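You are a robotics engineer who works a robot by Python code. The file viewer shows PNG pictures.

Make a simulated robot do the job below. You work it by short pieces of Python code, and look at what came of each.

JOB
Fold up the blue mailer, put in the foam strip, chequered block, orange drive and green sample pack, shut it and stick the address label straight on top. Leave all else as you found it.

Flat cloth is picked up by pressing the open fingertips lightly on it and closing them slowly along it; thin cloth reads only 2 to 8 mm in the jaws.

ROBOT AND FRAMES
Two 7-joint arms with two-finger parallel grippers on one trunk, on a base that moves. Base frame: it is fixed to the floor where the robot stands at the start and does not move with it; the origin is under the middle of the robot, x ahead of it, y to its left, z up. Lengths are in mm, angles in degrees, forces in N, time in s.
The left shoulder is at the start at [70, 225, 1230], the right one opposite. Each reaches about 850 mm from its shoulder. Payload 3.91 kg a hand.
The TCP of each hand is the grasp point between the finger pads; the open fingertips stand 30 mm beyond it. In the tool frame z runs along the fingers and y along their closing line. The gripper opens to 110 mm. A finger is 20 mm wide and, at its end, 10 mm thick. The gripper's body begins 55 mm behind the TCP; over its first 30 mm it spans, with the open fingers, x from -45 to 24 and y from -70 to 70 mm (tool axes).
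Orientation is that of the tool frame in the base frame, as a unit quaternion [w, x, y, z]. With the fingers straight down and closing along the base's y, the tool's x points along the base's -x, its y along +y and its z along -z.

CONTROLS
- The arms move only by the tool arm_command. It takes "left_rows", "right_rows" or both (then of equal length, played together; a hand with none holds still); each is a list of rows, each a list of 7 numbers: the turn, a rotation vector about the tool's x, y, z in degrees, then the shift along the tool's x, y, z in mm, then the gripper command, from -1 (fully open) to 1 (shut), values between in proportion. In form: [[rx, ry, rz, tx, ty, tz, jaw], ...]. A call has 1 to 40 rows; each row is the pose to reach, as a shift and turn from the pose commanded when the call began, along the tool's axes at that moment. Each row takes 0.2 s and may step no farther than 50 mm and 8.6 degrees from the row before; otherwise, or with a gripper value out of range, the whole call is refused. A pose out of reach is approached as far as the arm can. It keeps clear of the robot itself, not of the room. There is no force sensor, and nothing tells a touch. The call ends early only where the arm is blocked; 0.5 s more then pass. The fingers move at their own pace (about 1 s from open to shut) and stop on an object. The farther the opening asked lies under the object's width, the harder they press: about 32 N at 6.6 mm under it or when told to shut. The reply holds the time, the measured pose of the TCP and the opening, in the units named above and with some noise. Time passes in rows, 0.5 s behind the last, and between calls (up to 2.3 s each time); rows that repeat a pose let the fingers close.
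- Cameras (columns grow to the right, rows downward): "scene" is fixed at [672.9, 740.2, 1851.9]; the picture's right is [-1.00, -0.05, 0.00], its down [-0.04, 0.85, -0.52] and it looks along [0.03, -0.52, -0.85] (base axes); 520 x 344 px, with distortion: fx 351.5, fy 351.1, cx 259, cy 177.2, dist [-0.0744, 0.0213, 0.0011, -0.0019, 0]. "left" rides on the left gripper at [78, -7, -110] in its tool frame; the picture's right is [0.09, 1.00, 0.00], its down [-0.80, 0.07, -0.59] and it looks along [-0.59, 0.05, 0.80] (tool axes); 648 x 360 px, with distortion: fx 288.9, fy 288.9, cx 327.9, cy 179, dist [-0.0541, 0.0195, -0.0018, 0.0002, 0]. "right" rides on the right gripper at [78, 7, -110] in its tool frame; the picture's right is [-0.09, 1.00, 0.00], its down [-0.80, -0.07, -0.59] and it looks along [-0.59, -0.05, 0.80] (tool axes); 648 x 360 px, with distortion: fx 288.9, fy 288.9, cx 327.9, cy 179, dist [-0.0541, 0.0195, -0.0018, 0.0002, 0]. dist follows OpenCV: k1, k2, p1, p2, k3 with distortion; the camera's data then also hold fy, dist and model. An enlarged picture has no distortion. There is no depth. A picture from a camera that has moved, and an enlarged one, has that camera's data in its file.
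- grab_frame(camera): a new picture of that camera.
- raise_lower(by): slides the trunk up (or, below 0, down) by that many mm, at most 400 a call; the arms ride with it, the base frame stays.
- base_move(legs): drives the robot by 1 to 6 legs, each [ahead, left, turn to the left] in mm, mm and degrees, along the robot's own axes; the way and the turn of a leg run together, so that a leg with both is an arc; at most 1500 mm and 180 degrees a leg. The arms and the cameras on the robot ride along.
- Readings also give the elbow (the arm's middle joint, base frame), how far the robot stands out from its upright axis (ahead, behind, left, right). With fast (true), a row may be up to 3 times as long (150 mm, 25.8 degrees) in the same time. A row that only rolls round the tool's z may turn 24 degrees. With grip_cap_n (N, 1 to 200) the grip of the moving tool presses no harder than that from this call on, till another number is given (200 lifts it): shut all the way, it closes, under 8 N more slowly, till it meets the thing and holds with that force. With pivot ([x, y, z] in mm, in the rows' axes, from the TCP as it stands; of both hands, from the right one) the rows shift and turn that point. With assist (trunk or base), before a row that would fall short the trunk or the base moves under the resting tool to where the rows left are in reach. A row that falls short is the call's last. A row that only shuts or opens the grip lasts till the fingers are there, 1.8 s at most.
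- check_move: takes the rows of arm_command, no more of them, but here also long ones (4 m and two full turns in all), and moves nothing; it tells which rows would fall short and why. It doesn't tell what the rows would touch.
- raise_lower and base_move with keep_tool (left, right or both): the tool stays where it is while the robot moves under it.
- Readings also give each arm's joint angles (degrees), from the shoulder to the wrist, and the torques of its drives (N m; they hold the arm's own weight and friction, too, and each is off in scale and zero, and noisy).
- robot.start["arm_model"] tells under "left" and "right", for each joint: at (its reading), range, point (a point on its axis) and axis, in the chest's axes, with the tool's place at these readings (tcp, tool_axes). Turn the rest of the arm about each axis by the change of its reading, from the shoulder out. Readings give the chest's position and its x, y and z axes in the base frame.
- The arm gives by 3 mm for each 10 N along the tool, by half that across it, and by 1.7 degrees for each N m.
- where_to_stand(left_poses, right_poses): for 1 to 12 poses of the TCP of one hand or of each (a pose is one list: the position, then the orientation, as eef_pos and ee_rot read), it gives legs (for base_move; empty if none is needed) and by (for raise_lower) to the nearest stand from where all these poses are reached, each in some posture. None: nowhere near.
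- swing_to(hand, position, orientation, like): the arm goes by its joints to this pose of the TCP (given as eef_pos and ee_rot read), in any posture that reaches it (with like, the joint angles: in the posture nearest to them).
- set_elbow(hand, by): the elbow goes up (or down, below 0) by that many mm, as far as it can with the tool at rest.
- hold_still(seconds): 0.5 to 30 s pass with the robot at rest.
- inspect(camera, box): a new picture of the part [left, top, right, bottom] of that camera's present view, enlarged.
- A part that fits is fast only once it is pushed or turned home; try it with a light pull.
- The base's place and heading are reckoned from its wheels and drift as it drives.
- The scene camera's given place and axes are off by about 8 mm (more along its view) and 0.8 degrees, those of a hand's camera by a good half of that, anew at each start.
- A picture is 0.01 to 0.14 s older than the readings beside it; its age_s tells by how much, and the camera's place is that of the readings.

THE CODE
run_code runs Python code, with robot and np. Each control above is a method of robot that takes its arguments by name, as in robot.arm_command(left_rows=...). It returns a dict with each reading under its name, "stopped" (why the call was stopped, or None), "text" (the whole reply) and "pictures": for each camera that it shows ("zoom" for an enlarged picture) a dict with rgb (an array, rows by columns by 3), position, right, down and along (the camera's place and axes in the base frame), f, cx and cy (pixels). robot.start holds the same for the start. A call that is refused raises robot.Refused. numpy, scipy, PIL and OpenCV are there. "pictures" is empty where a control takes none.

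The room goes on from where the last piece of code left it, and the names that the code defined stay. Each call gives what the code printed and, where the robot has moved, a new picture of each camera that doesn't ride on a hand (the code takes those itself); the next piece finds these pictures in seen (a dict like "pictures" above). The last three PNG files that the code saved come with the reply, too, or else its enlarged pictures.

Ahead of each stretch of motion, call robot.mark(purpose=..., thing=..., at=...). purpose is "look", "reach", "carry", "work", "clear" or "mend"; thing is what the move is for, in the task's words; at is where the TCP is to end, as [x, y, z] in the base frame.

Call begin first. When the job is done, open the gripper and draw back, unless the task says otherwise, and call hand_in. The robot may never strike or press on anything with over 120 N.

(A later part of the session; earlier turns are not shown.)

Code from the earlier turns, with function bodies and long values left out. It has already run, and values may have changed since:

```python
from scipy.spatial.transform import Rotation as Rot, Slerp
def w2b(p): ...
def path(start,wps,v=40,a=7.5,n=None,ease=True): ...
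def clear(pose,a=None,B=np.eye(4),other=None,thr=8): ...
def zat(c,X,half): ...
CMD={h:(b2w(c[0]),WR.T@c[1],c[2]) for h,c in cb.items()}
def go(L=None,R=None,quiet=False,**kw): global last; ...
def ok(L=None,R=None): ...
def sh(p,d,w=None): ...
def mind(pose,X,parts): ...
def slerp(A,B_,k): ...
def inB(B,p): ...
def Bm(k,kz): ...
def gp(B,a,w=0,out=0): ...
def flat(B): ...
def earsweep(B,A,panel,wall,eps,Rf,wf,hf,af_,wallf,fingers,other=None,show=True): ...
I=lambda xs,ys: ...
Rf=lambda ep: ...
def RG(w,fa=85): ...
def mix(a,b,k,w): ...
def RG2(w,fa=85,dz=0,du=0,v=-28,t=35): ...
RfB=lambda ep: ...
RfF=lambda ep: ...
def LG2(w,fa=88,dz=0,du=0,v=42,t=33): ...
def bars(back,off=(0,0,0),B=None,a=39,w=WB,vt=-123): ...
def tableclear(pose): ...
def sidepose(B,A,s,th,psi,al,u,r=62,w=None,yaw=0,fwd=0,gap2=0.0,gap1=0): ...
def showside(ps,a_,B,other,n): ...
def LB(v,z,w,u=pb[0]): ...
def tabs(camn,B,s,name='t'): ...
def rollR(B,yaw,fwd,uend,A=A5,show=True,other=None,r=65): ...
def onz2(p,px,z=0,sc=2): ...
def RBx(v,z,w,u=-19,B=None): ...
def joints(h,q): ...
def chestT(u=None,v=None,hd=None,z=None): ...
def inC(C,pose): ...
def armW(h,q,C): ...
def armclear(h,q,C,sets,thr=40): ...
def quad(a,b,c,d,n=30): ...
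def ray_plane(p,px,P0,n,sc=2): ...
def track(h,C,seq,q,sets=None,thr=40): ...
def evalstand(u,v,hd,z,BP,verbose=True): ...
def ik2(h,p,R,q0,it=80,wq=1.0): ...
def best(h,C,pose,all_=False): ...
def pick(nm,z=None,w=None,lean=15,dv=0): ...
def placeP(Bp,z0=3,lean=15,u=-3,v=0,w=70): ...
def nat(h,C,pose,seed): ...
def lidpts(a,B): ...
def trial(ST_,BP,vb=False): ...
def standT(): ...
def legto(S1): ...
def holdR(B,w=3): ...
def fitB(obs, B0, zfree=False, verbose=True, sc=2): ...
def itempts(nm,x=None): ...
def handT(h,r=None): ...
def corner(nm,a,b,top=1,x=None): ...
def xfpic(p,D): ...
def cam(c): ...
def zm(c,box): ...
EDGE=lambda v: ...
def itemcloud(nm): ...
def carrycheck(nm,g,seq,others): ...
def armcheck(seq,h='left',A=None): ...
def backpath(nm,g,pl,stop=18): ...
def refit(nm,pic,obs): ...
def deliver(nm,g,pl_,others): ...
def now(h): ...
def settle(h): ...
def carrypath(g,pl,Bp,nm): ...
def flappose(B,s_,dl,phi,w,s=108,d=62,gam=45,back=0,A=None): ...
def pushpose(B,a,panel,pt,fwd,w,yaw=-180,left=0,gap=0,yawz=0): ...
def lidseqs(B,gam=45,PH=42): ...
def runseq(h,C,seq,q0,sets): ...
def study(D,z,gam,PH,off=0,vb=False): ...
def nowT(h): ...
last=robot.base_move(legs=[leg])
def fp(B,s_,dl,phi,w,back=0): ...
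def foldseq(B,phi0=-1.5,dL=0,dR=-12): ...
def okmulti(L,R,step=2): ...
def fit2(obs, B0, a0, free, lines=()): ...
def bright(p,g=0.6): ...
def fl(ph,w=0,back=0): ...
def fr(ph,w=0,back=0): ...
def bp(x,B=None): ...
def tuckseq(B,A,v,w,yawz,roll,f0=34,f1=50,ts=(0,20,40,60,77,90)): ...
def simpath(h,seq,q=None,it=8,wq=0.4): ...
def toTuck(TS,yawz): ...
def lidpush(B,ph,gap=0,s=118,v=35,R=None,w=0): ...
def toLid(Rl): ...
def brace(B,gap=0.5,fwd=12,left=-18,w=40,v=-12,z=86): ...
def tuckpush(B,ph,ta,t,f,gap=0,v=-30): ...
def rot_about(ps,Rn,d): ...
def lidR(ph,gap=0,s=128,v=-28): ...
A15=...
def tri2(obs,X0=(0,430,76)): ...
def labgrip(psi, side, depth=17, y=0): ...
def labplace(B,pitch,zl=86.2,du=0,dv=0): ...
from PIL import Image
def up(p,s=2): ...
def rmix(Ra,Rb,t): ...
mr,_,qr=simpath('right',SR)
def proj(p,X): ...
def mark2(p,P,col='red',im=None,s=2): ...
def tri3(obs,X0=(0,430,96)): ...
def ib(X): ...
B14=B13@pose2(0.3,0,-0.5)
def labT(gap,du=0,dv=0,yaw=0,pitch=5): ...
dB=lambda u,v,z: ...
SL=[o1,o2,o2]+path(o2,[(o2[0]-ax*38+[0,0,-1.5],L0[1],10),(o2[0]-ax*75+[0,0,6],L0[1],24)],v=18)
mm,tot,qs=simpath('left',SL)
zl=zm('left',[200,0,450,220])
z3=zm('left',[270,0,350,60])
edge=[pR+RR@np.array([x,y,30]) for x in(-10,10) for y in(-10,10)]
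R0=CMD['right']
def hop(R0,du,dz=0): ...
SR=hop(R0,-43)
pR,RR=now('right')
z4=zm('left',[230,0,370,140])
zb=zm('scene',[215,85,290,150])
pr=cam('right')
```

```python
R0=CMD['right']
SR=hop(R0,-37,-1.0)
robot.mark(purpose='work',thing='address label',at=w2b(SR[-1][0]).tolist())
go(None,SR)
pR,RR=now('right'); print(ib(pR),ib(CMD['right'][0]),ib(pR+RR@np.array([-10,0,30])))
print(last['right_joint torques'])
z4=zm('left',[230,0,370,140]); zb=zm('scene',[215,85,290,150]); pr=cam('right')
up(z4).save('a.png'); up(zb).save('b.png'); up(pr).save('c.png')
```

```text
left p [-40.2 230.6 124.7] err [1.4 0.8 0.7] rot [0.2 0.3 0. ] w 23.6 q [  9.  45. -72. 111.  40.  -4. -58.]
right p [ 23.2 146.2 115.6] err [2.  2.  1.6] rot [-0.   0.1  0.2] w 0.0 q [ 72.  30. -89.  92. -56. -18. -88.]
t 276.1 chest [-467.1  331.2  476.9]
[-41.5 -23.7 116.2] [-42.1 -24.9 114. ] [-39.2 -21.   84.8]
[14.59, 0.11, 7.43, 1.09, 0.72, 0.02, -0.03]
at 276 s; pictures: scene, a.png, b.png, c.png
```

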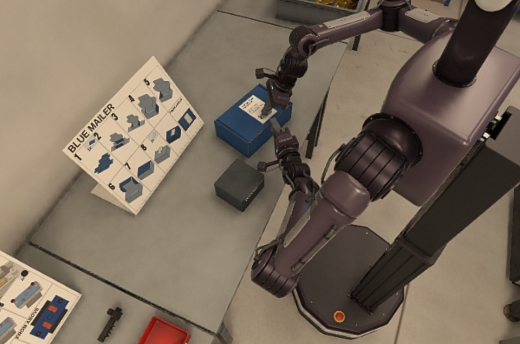

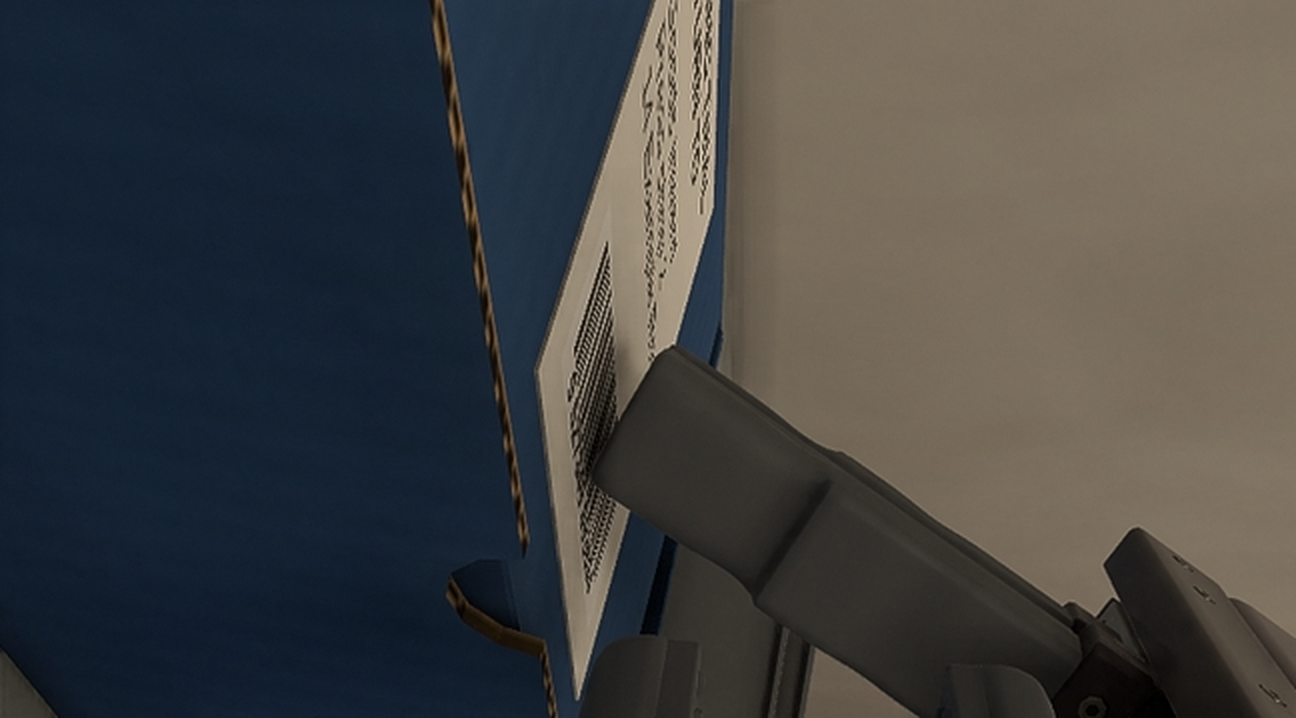

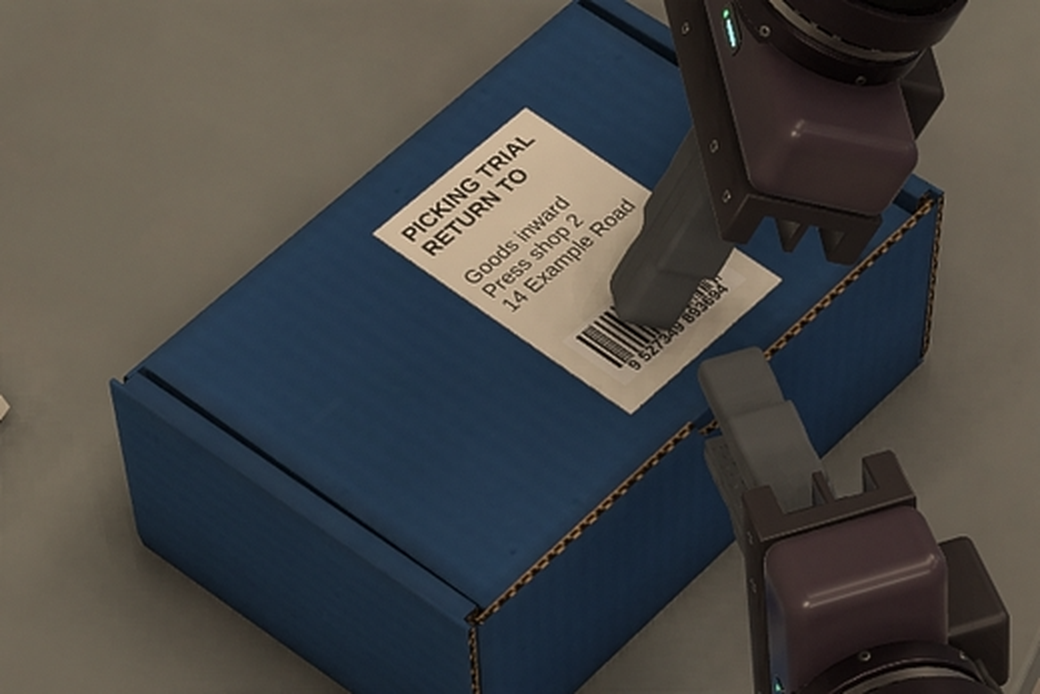

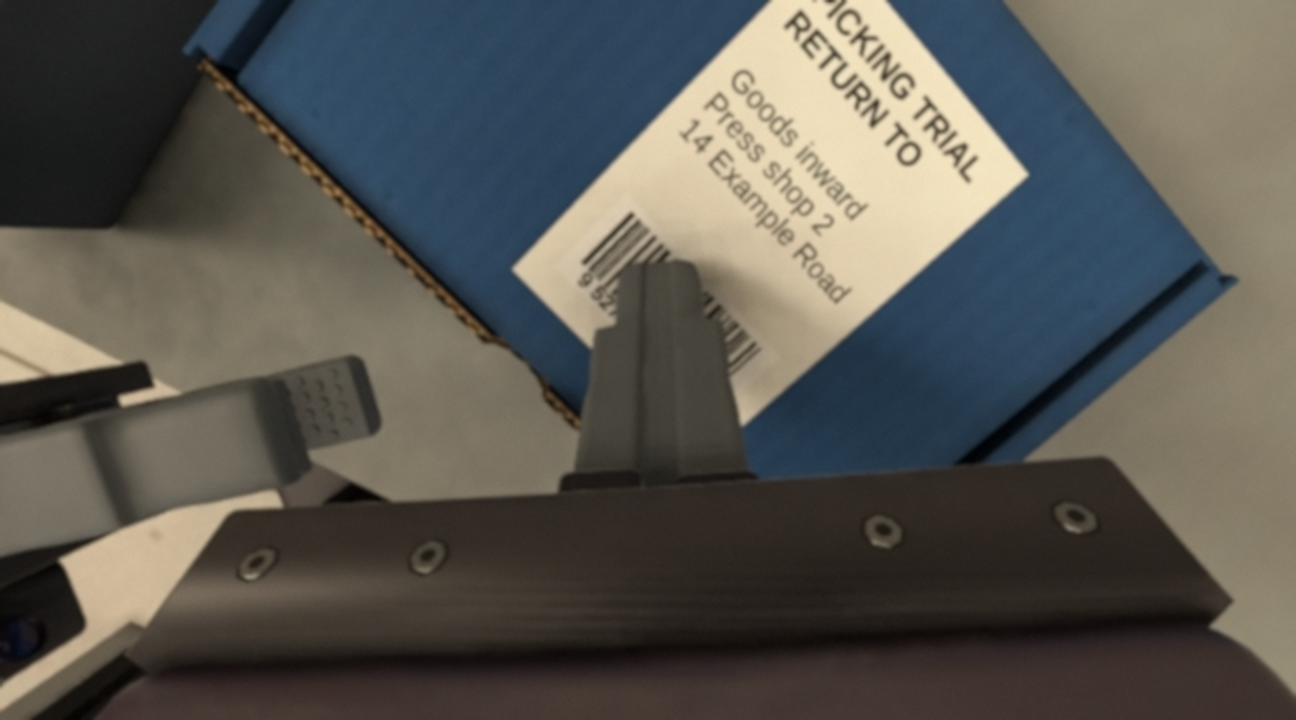

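```python
R0=CMD['right']
SR=path(R0,[sh(R0,[0,0,12]),sh(R0,dB(-2,-8,34))],v=16)
robot.mark(purpose='clear',thing='address label',at=w2b(SR[-1][0]).tolist())
go(None,SR)
pR,RR=now('right'); print(ib(pR),ib(CMD['right'][0]))
print(last['right_joint torques'])
z4=zm('left',[230,0,370,140]); zb=zm('scene',[215,85,290,150]); pr=cam('right')
up(z4).save('a.png'); up(zb).save('b.png'); up(pr).save('c.png')
```

```text
left p [-40.  230.5 124.5] err [1.6 0.8 0.5] rot [0.2 0.3 0. ] w 23.6 q [  9.  45. -72. 111.  40.  -4. -58.]
right p [ 18.4 139.2 147.2] err [ 1.6  2.  -0.8] rot [-0.1  0.2  0.2] w 0.0 q [ 75.  32. -87.  95. -61. -17. -85.]
t 277.5 chest [-466.2  332.   475.7]
[-42.6 -31.4 147.3] [-44.1 -32.9 148. ]
[15.49, -0.2, 8.48, 1.4, 1.06, -0.06, 0.07]
at 278 s; pictures: scene, a.png, b.png, c.png
```

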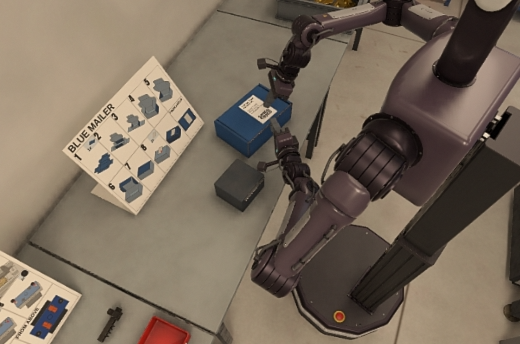

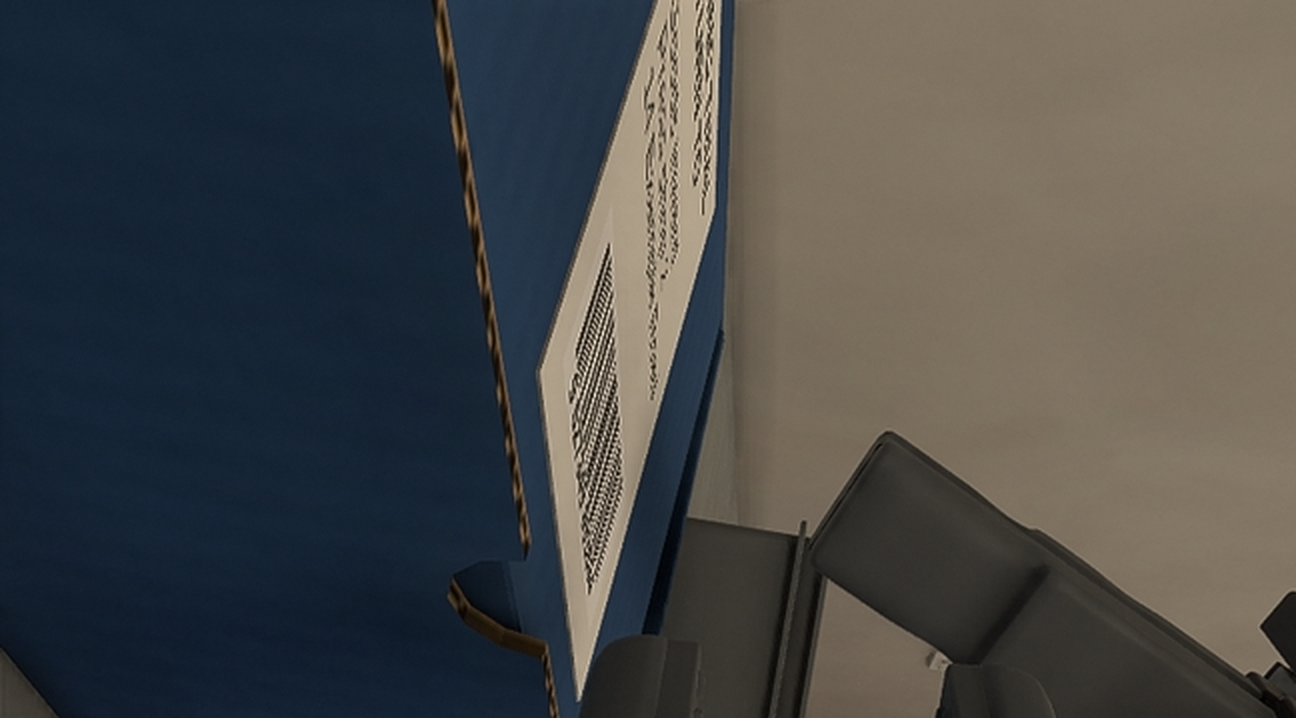

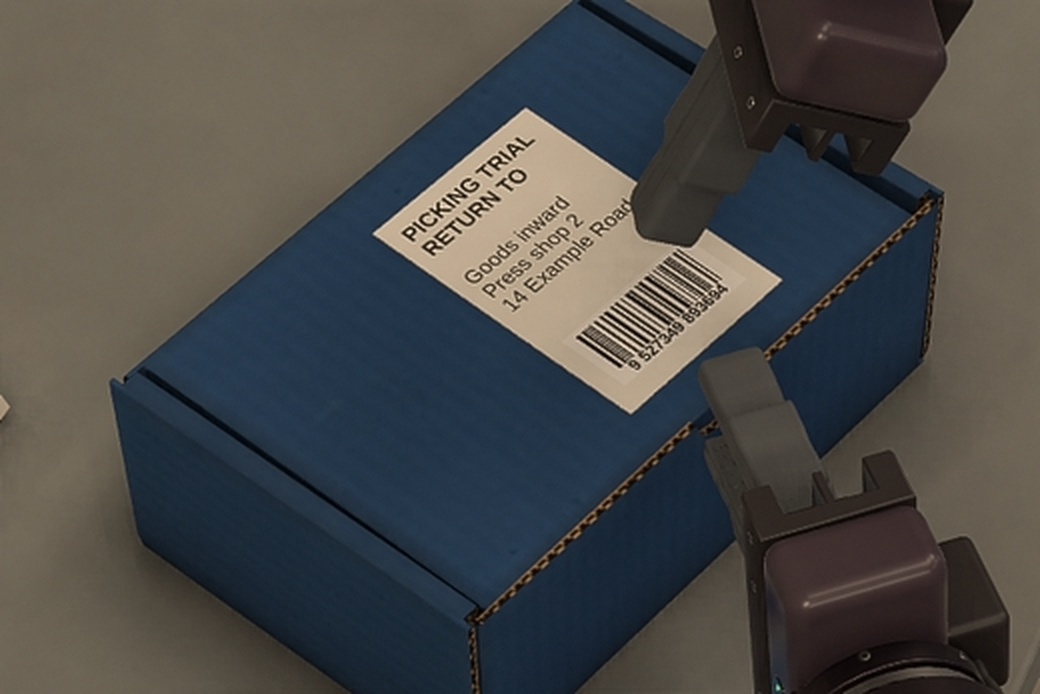

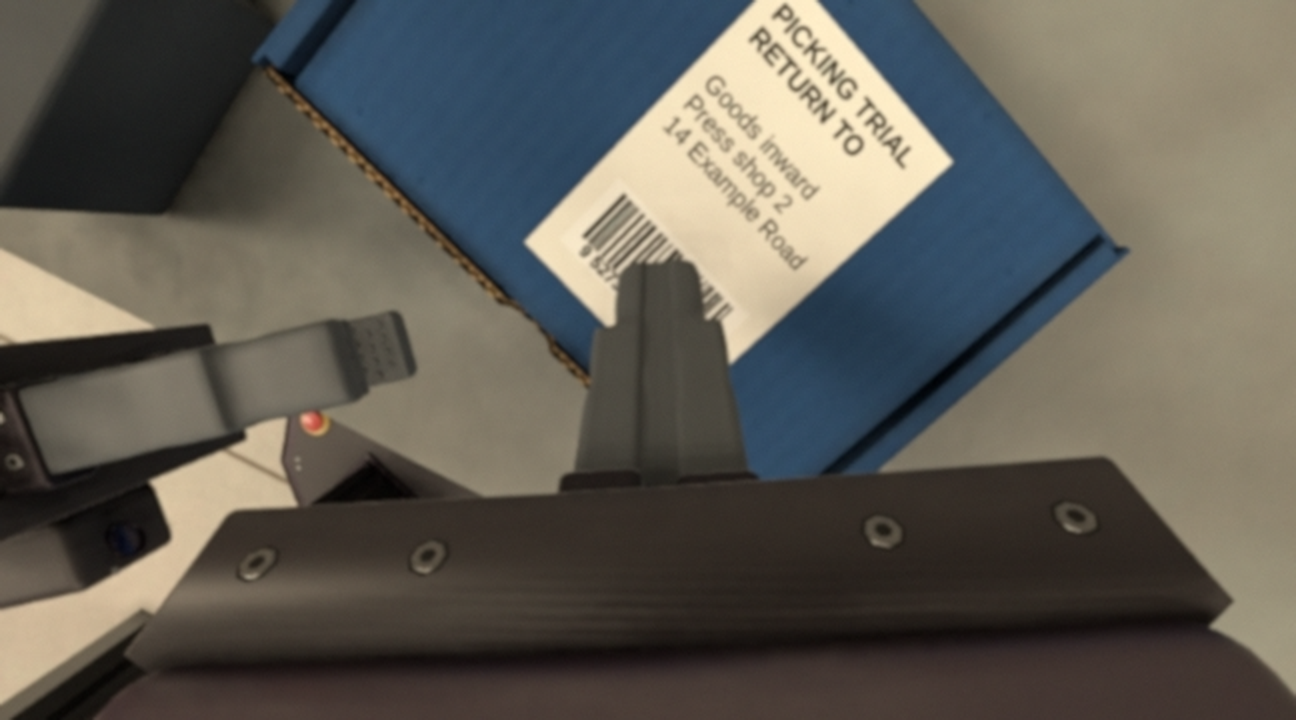

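```python
P={k:ib(onz2(zb,uv,85.5)) for k,uv in dict(FL=(373,233),FR=(526,107),NL=(631,414),NR=(783,280)).items()}
Q={k:ib(onz2(zb,uv,86.3)) for k,uv in dict(BL=(109,380),FL=(468,621),FR=(944,193),BLi=(139,366),BRi=(581,0)).items()}
print(P,Q)
ang=lambda a,b: np.degrees(np.arctan2(*(b-a)[[1,0]]))
print('label long',ang(P['NL'],P['FL']),ang(P['NR'],P['FR']),'short',ang(P['FR'],P['FL'])-90,ang(P['NR'],P['NL'])-90,'box',ang(Q['FL'],Q['BL']),ang(Q['FR'],Q['FL'])-90, 'centre',np.mean(list(P.values()),0))
L0=CMD['left']; R0=CMD['right']
le=(L0[0]-L0[1][:,2]*55+np.array([0,0,95.]),L0[1],110)
re=(R0[0]+dB(-10,-95,95),R0[1],110)
SL=path(L0,[le],v=30); SR=path(R0,[re],v=30)
mm,_,ql=simpath('left',SL); mr,_,qr=simpath('right',SR); print(mm,mr)
for i in range(max(len(SL),len(SR))):
    l=SL[min(i,len(SL)-1)]; r=SR[min(i,len(SR)-1)]
    print(ib(l[0]),round(l[2]),clear(l,A15,B14,r,20),ib(r[0]),clear(r,A15,B14,None,20))
print(ok(SL,SR))
```

```text
{'FL': array([53.5, 17.4, 85.5]), 'FR': array([ 52.6, -58.8,  85.5]), 'NL': array([-62.7,  21.3,  85.5]), 'NR': array([-63.9, -54.7,  85.5])} {'BL': array([ 75.3, 120.3,  86.3]), 'FL': array([-78.5, 117.7,  86.3]), 'FR': array([ -81. , -118.8,   86.3]), 'BLi': array([ 72. , 109.7,  86.3]), 'BRi': array([  71.1, -108.9,   86.3])}
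label long -1.9222865121412227 -2.015586126933776 short -0.6766903402793218 -0.9045950337326758 box 0.9684969980862156 -0.6056410733068844 centre [ -5.13 -18.7   85.5 ]
Traceback (most recent call last):
  File "code183", line 9, in <module>
    SL=path(L0,[le],v=30); SR=path(R0,[re],v=30)
ValueError: The truth value of an array with more than one element is ambiguous. Use a.any() or a.all()
at 278 s; pictures: none, as the robot has not moved
```

```python
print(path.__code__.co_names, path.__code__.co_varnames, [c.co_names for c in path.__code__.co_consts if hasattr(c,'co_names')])
hd=lambda a,b: np.degrees(np.arctan2(*(b-a)[[1,0]]))
ang=lambda Ra,Rb: np.degrees(np.linalg.norm(Rot.from_matrix(Ra.T@Rb).as_rotvec()))
zr=zm('right',[100,0,600,260]); up(zr).save('a.png')
for nm,a_,b_ in(('NL',(631,414),(524,242)),('FR',(526,107),(953,161))): print(nm,ib(tri3([(zb,a_),(pr,b_)],X0=(60,150,86))))
A_=[ib(onz2(pr,uv,z)) for uv,z in(((524,242),84),((754,2),86),((953,161),86),((732,361),84.5))]
print(A_,hd(A_[0],A_[1]),hd(A_[3],A_[2]))
E_=[ib(onz2(pr,uv,86.3)) for uv in((1129,251),(882,469),(915,2),(1100,232),(265,68),(500,298))]
print(E_,'side',hd(E_[1],E_[0]),'back',hd(E_[3],E_[2])-90,'front',hd(E_[5],E_[4])-90)
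```

```text
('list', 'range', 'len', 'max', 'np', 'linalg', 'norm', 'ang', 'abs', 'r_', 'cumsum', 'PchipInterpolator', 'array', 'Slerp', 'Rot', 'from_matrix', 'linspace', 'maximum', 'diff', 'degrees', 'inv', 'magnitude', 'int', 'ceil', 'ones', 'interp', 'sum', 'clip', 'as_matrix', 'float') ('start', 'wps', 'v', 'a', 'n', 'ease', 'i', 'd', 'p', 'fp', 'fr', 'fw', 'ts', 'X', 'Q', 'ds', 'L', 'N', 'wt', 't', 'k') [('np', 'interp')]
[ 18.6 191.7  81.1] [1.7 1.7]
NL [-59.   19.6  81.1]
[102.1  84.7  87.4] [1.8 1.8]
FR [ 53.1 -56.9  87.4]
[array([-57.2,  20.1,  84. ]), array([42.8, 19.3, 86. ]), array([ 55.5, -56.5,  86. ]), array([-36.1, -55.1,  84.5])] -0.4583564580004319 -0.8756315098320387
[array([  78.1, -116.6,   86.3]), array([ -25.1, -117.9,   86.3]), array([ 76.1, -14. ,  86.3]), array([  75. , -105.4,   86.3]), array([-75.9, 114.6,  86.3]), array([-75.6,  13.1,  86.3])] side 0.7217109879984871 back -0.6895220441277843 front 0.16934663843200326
at 278 s; pictures: a.png
```

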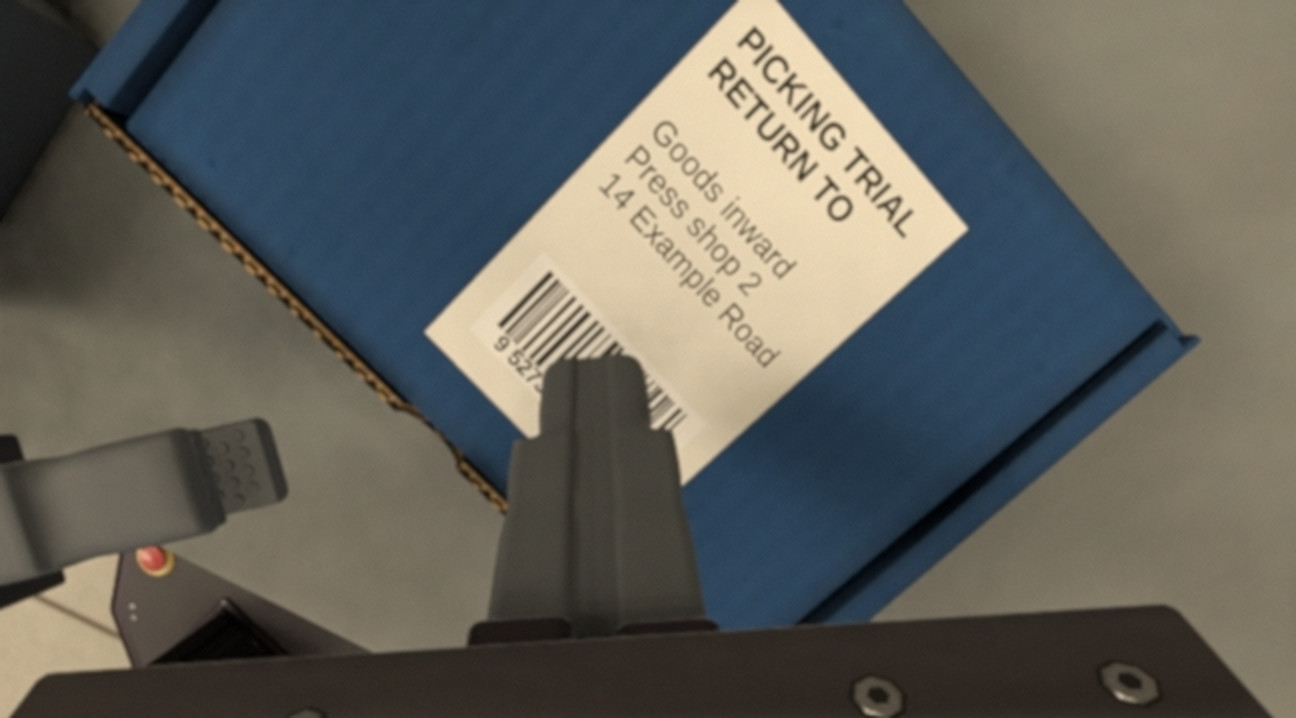

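```python
lend=(L0[0]-L0[1][:,2]*55+np.array([0,0,95.]),L0[1],110)
rend=(R0[0]+dB(-10,-95,95),R0[1],110)
SL=path(L0,[lend],v=30); SR=path(R0,[rend],v=30)
mm,_,ql=simpath('left',SL); mr,_,qr=simpath('right',SR); print(mm,mr)
for i in range(max(len(SL),len(SR))):
    l=SL[min(i,len(SL)-1)]; r=SR[min(i,len(SR)-1)]
    print(ib(l[0]),round(l[2]),clear(l,A15,B14,r,20),ib(r[0]),round(r[2]),clear(r,A15,B14,None,20))
print(ok(SL,SR))
```

```text
[29, 23, 17, 11, 8] [22, 20, 19, 18, 17, 17]
[-134.3   41.4  137.6] 36 {} [-45.2 -43.3 158.4] 12 {}
[-146.    48.7  162.4] 57 {} [-47.2 -62.3 177.4] 34 {}
[-157.6   55.9  187.2] 79 {} [-49.2 -81.3 196.4] 56 {}
[-169.2   63.2  211.9] 100 {} [ -51.2 -100.3  215.4] 78 {}
[-174.4   66.5  223.1] 110 {} [ -53.2 -119.3  234.4] 100 {}
[-174.4   66.5  223.1] 110 {} [ -54.1 -127.9  243. ] 110 {}
6 rows: every row is in reach
True
at 278 s; pictures: scene
```

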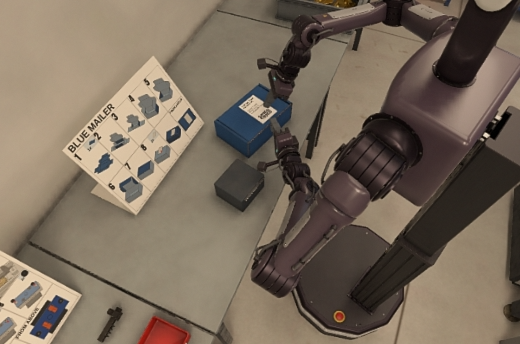

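```python
lend=(L0[0]+dB(-35,80,100),L0[1],110)
SL=path(L0,[(L0[0]+dB(-22,25,45),L0[1],50),lend],v=30)
mm,_,ql=simpath('left',SL); print(mm)
bad=[clear(l,A15,B14,SR[min(i,len(SR)-1)],15) for i,l in enumerate(SL)]; print(bad)
if not any(bad) and min(mm)>5:
    robot.mark(purpose='clear',thing='blue mailer',at=w2b(rend[0]).tolist())
    go(SL,SR)
    ps=cam('scene'); zb=zm('scene',[205,78,300,165])
    up(ps).save('a.png'); up(zb).save('b.png')
    im=Image.fromarray(np.asarray(robot.start['pictures']['scene']['rgb']).astype(np.uint8)); im.resize((1040,688),Image.LANCZOS).save('c.png')
```

```text
[29, 23, 18, 14, 10, 8]
[{}, {}, {}, {}, {}, {}]
left p [-49.9 315.2 224.5] err [ 0.6 -1.4  0.5] rot [0.1 0.2 0. ] w 109.7 q [  4.  71. -68. 135.  43.  -6. -53.]
right p [-21.   51.6 243.8] err [0.7 1.8 0.8] rot [-0.1  0.5  0.1] w 110.0 q [ 84.  48. -80. 107. -71.  -5. -85.]
t 279.3 chest [-467.7  331.8  476.5]
at 279 s; pictures: scene, a.png, b.png, c.png
```

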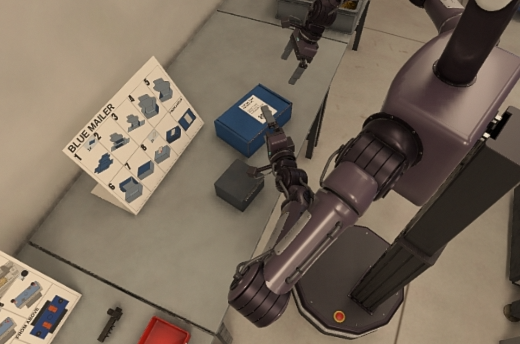

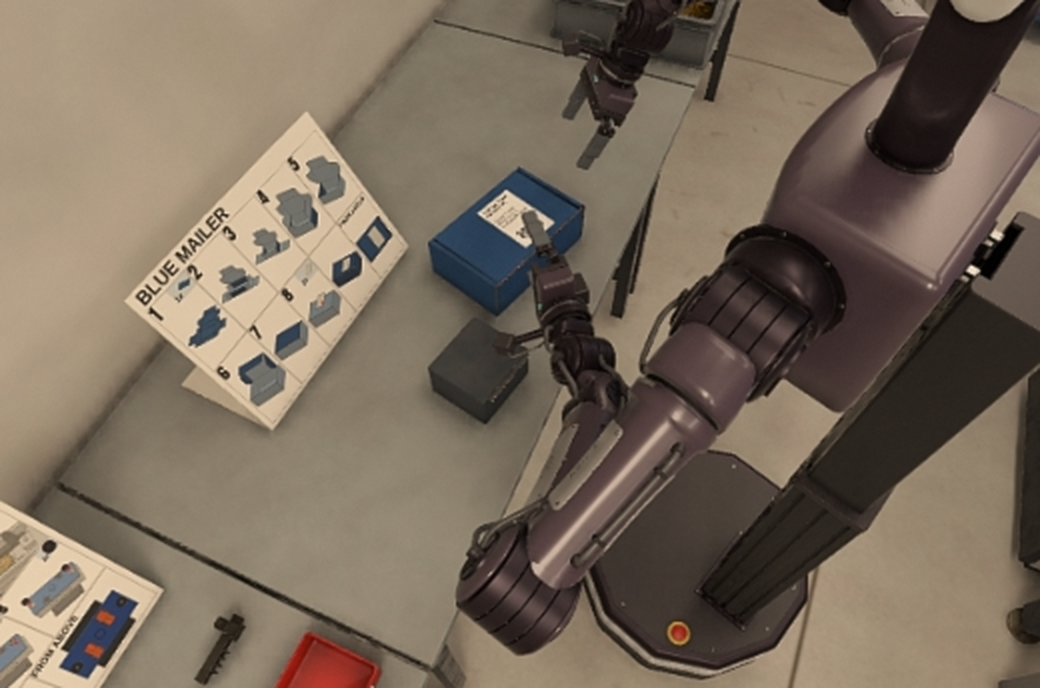

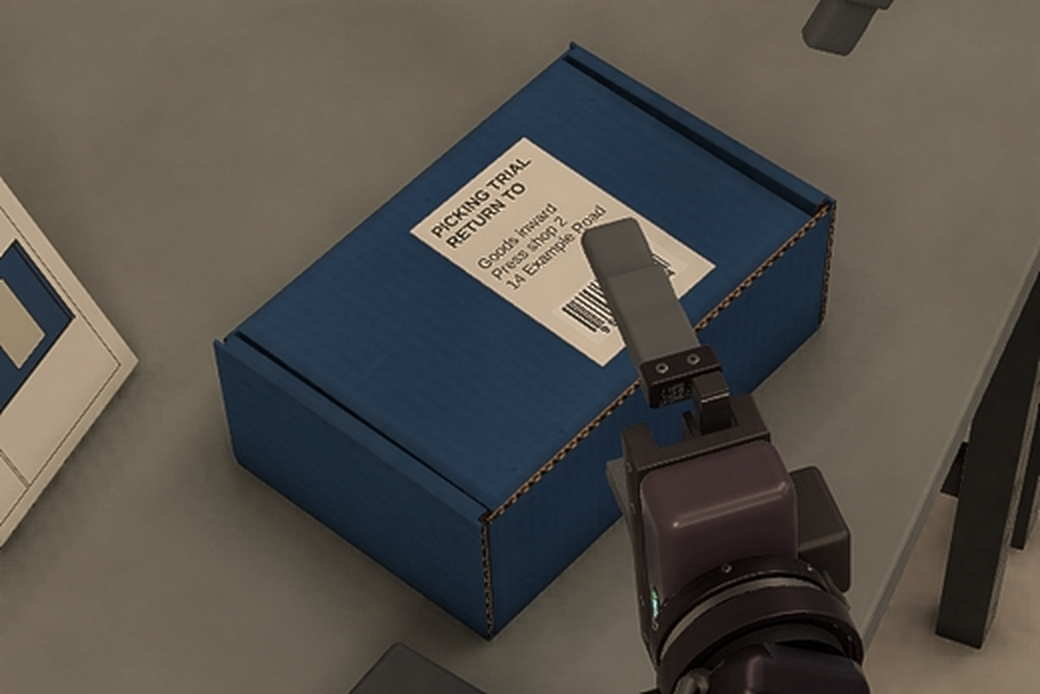

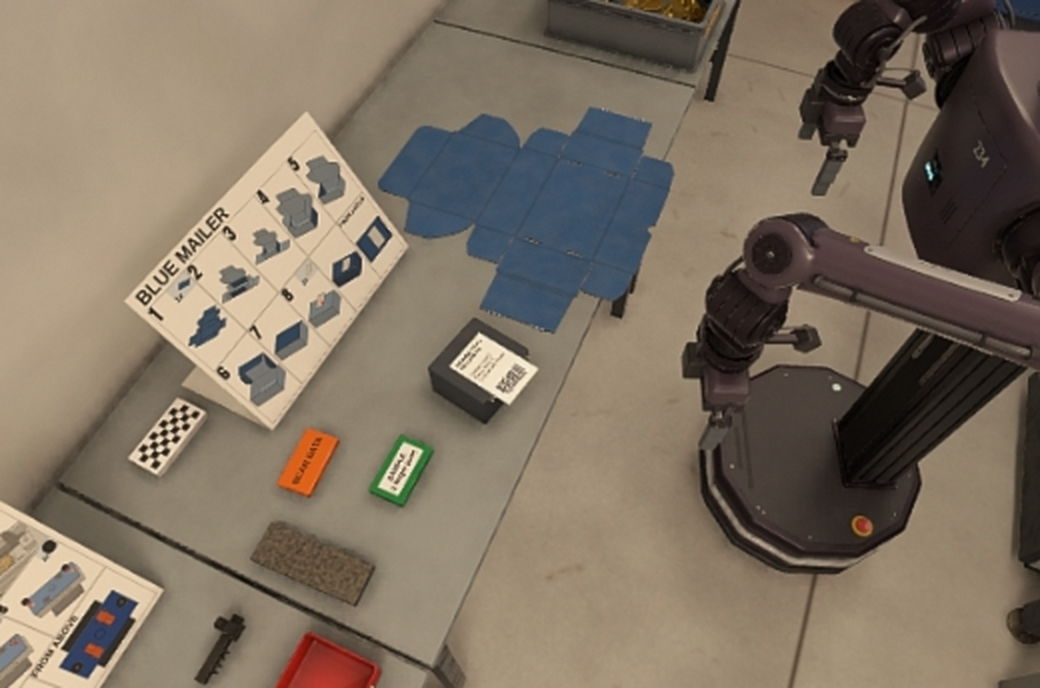

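Request:
hand_in()

```text
Handed in.
```

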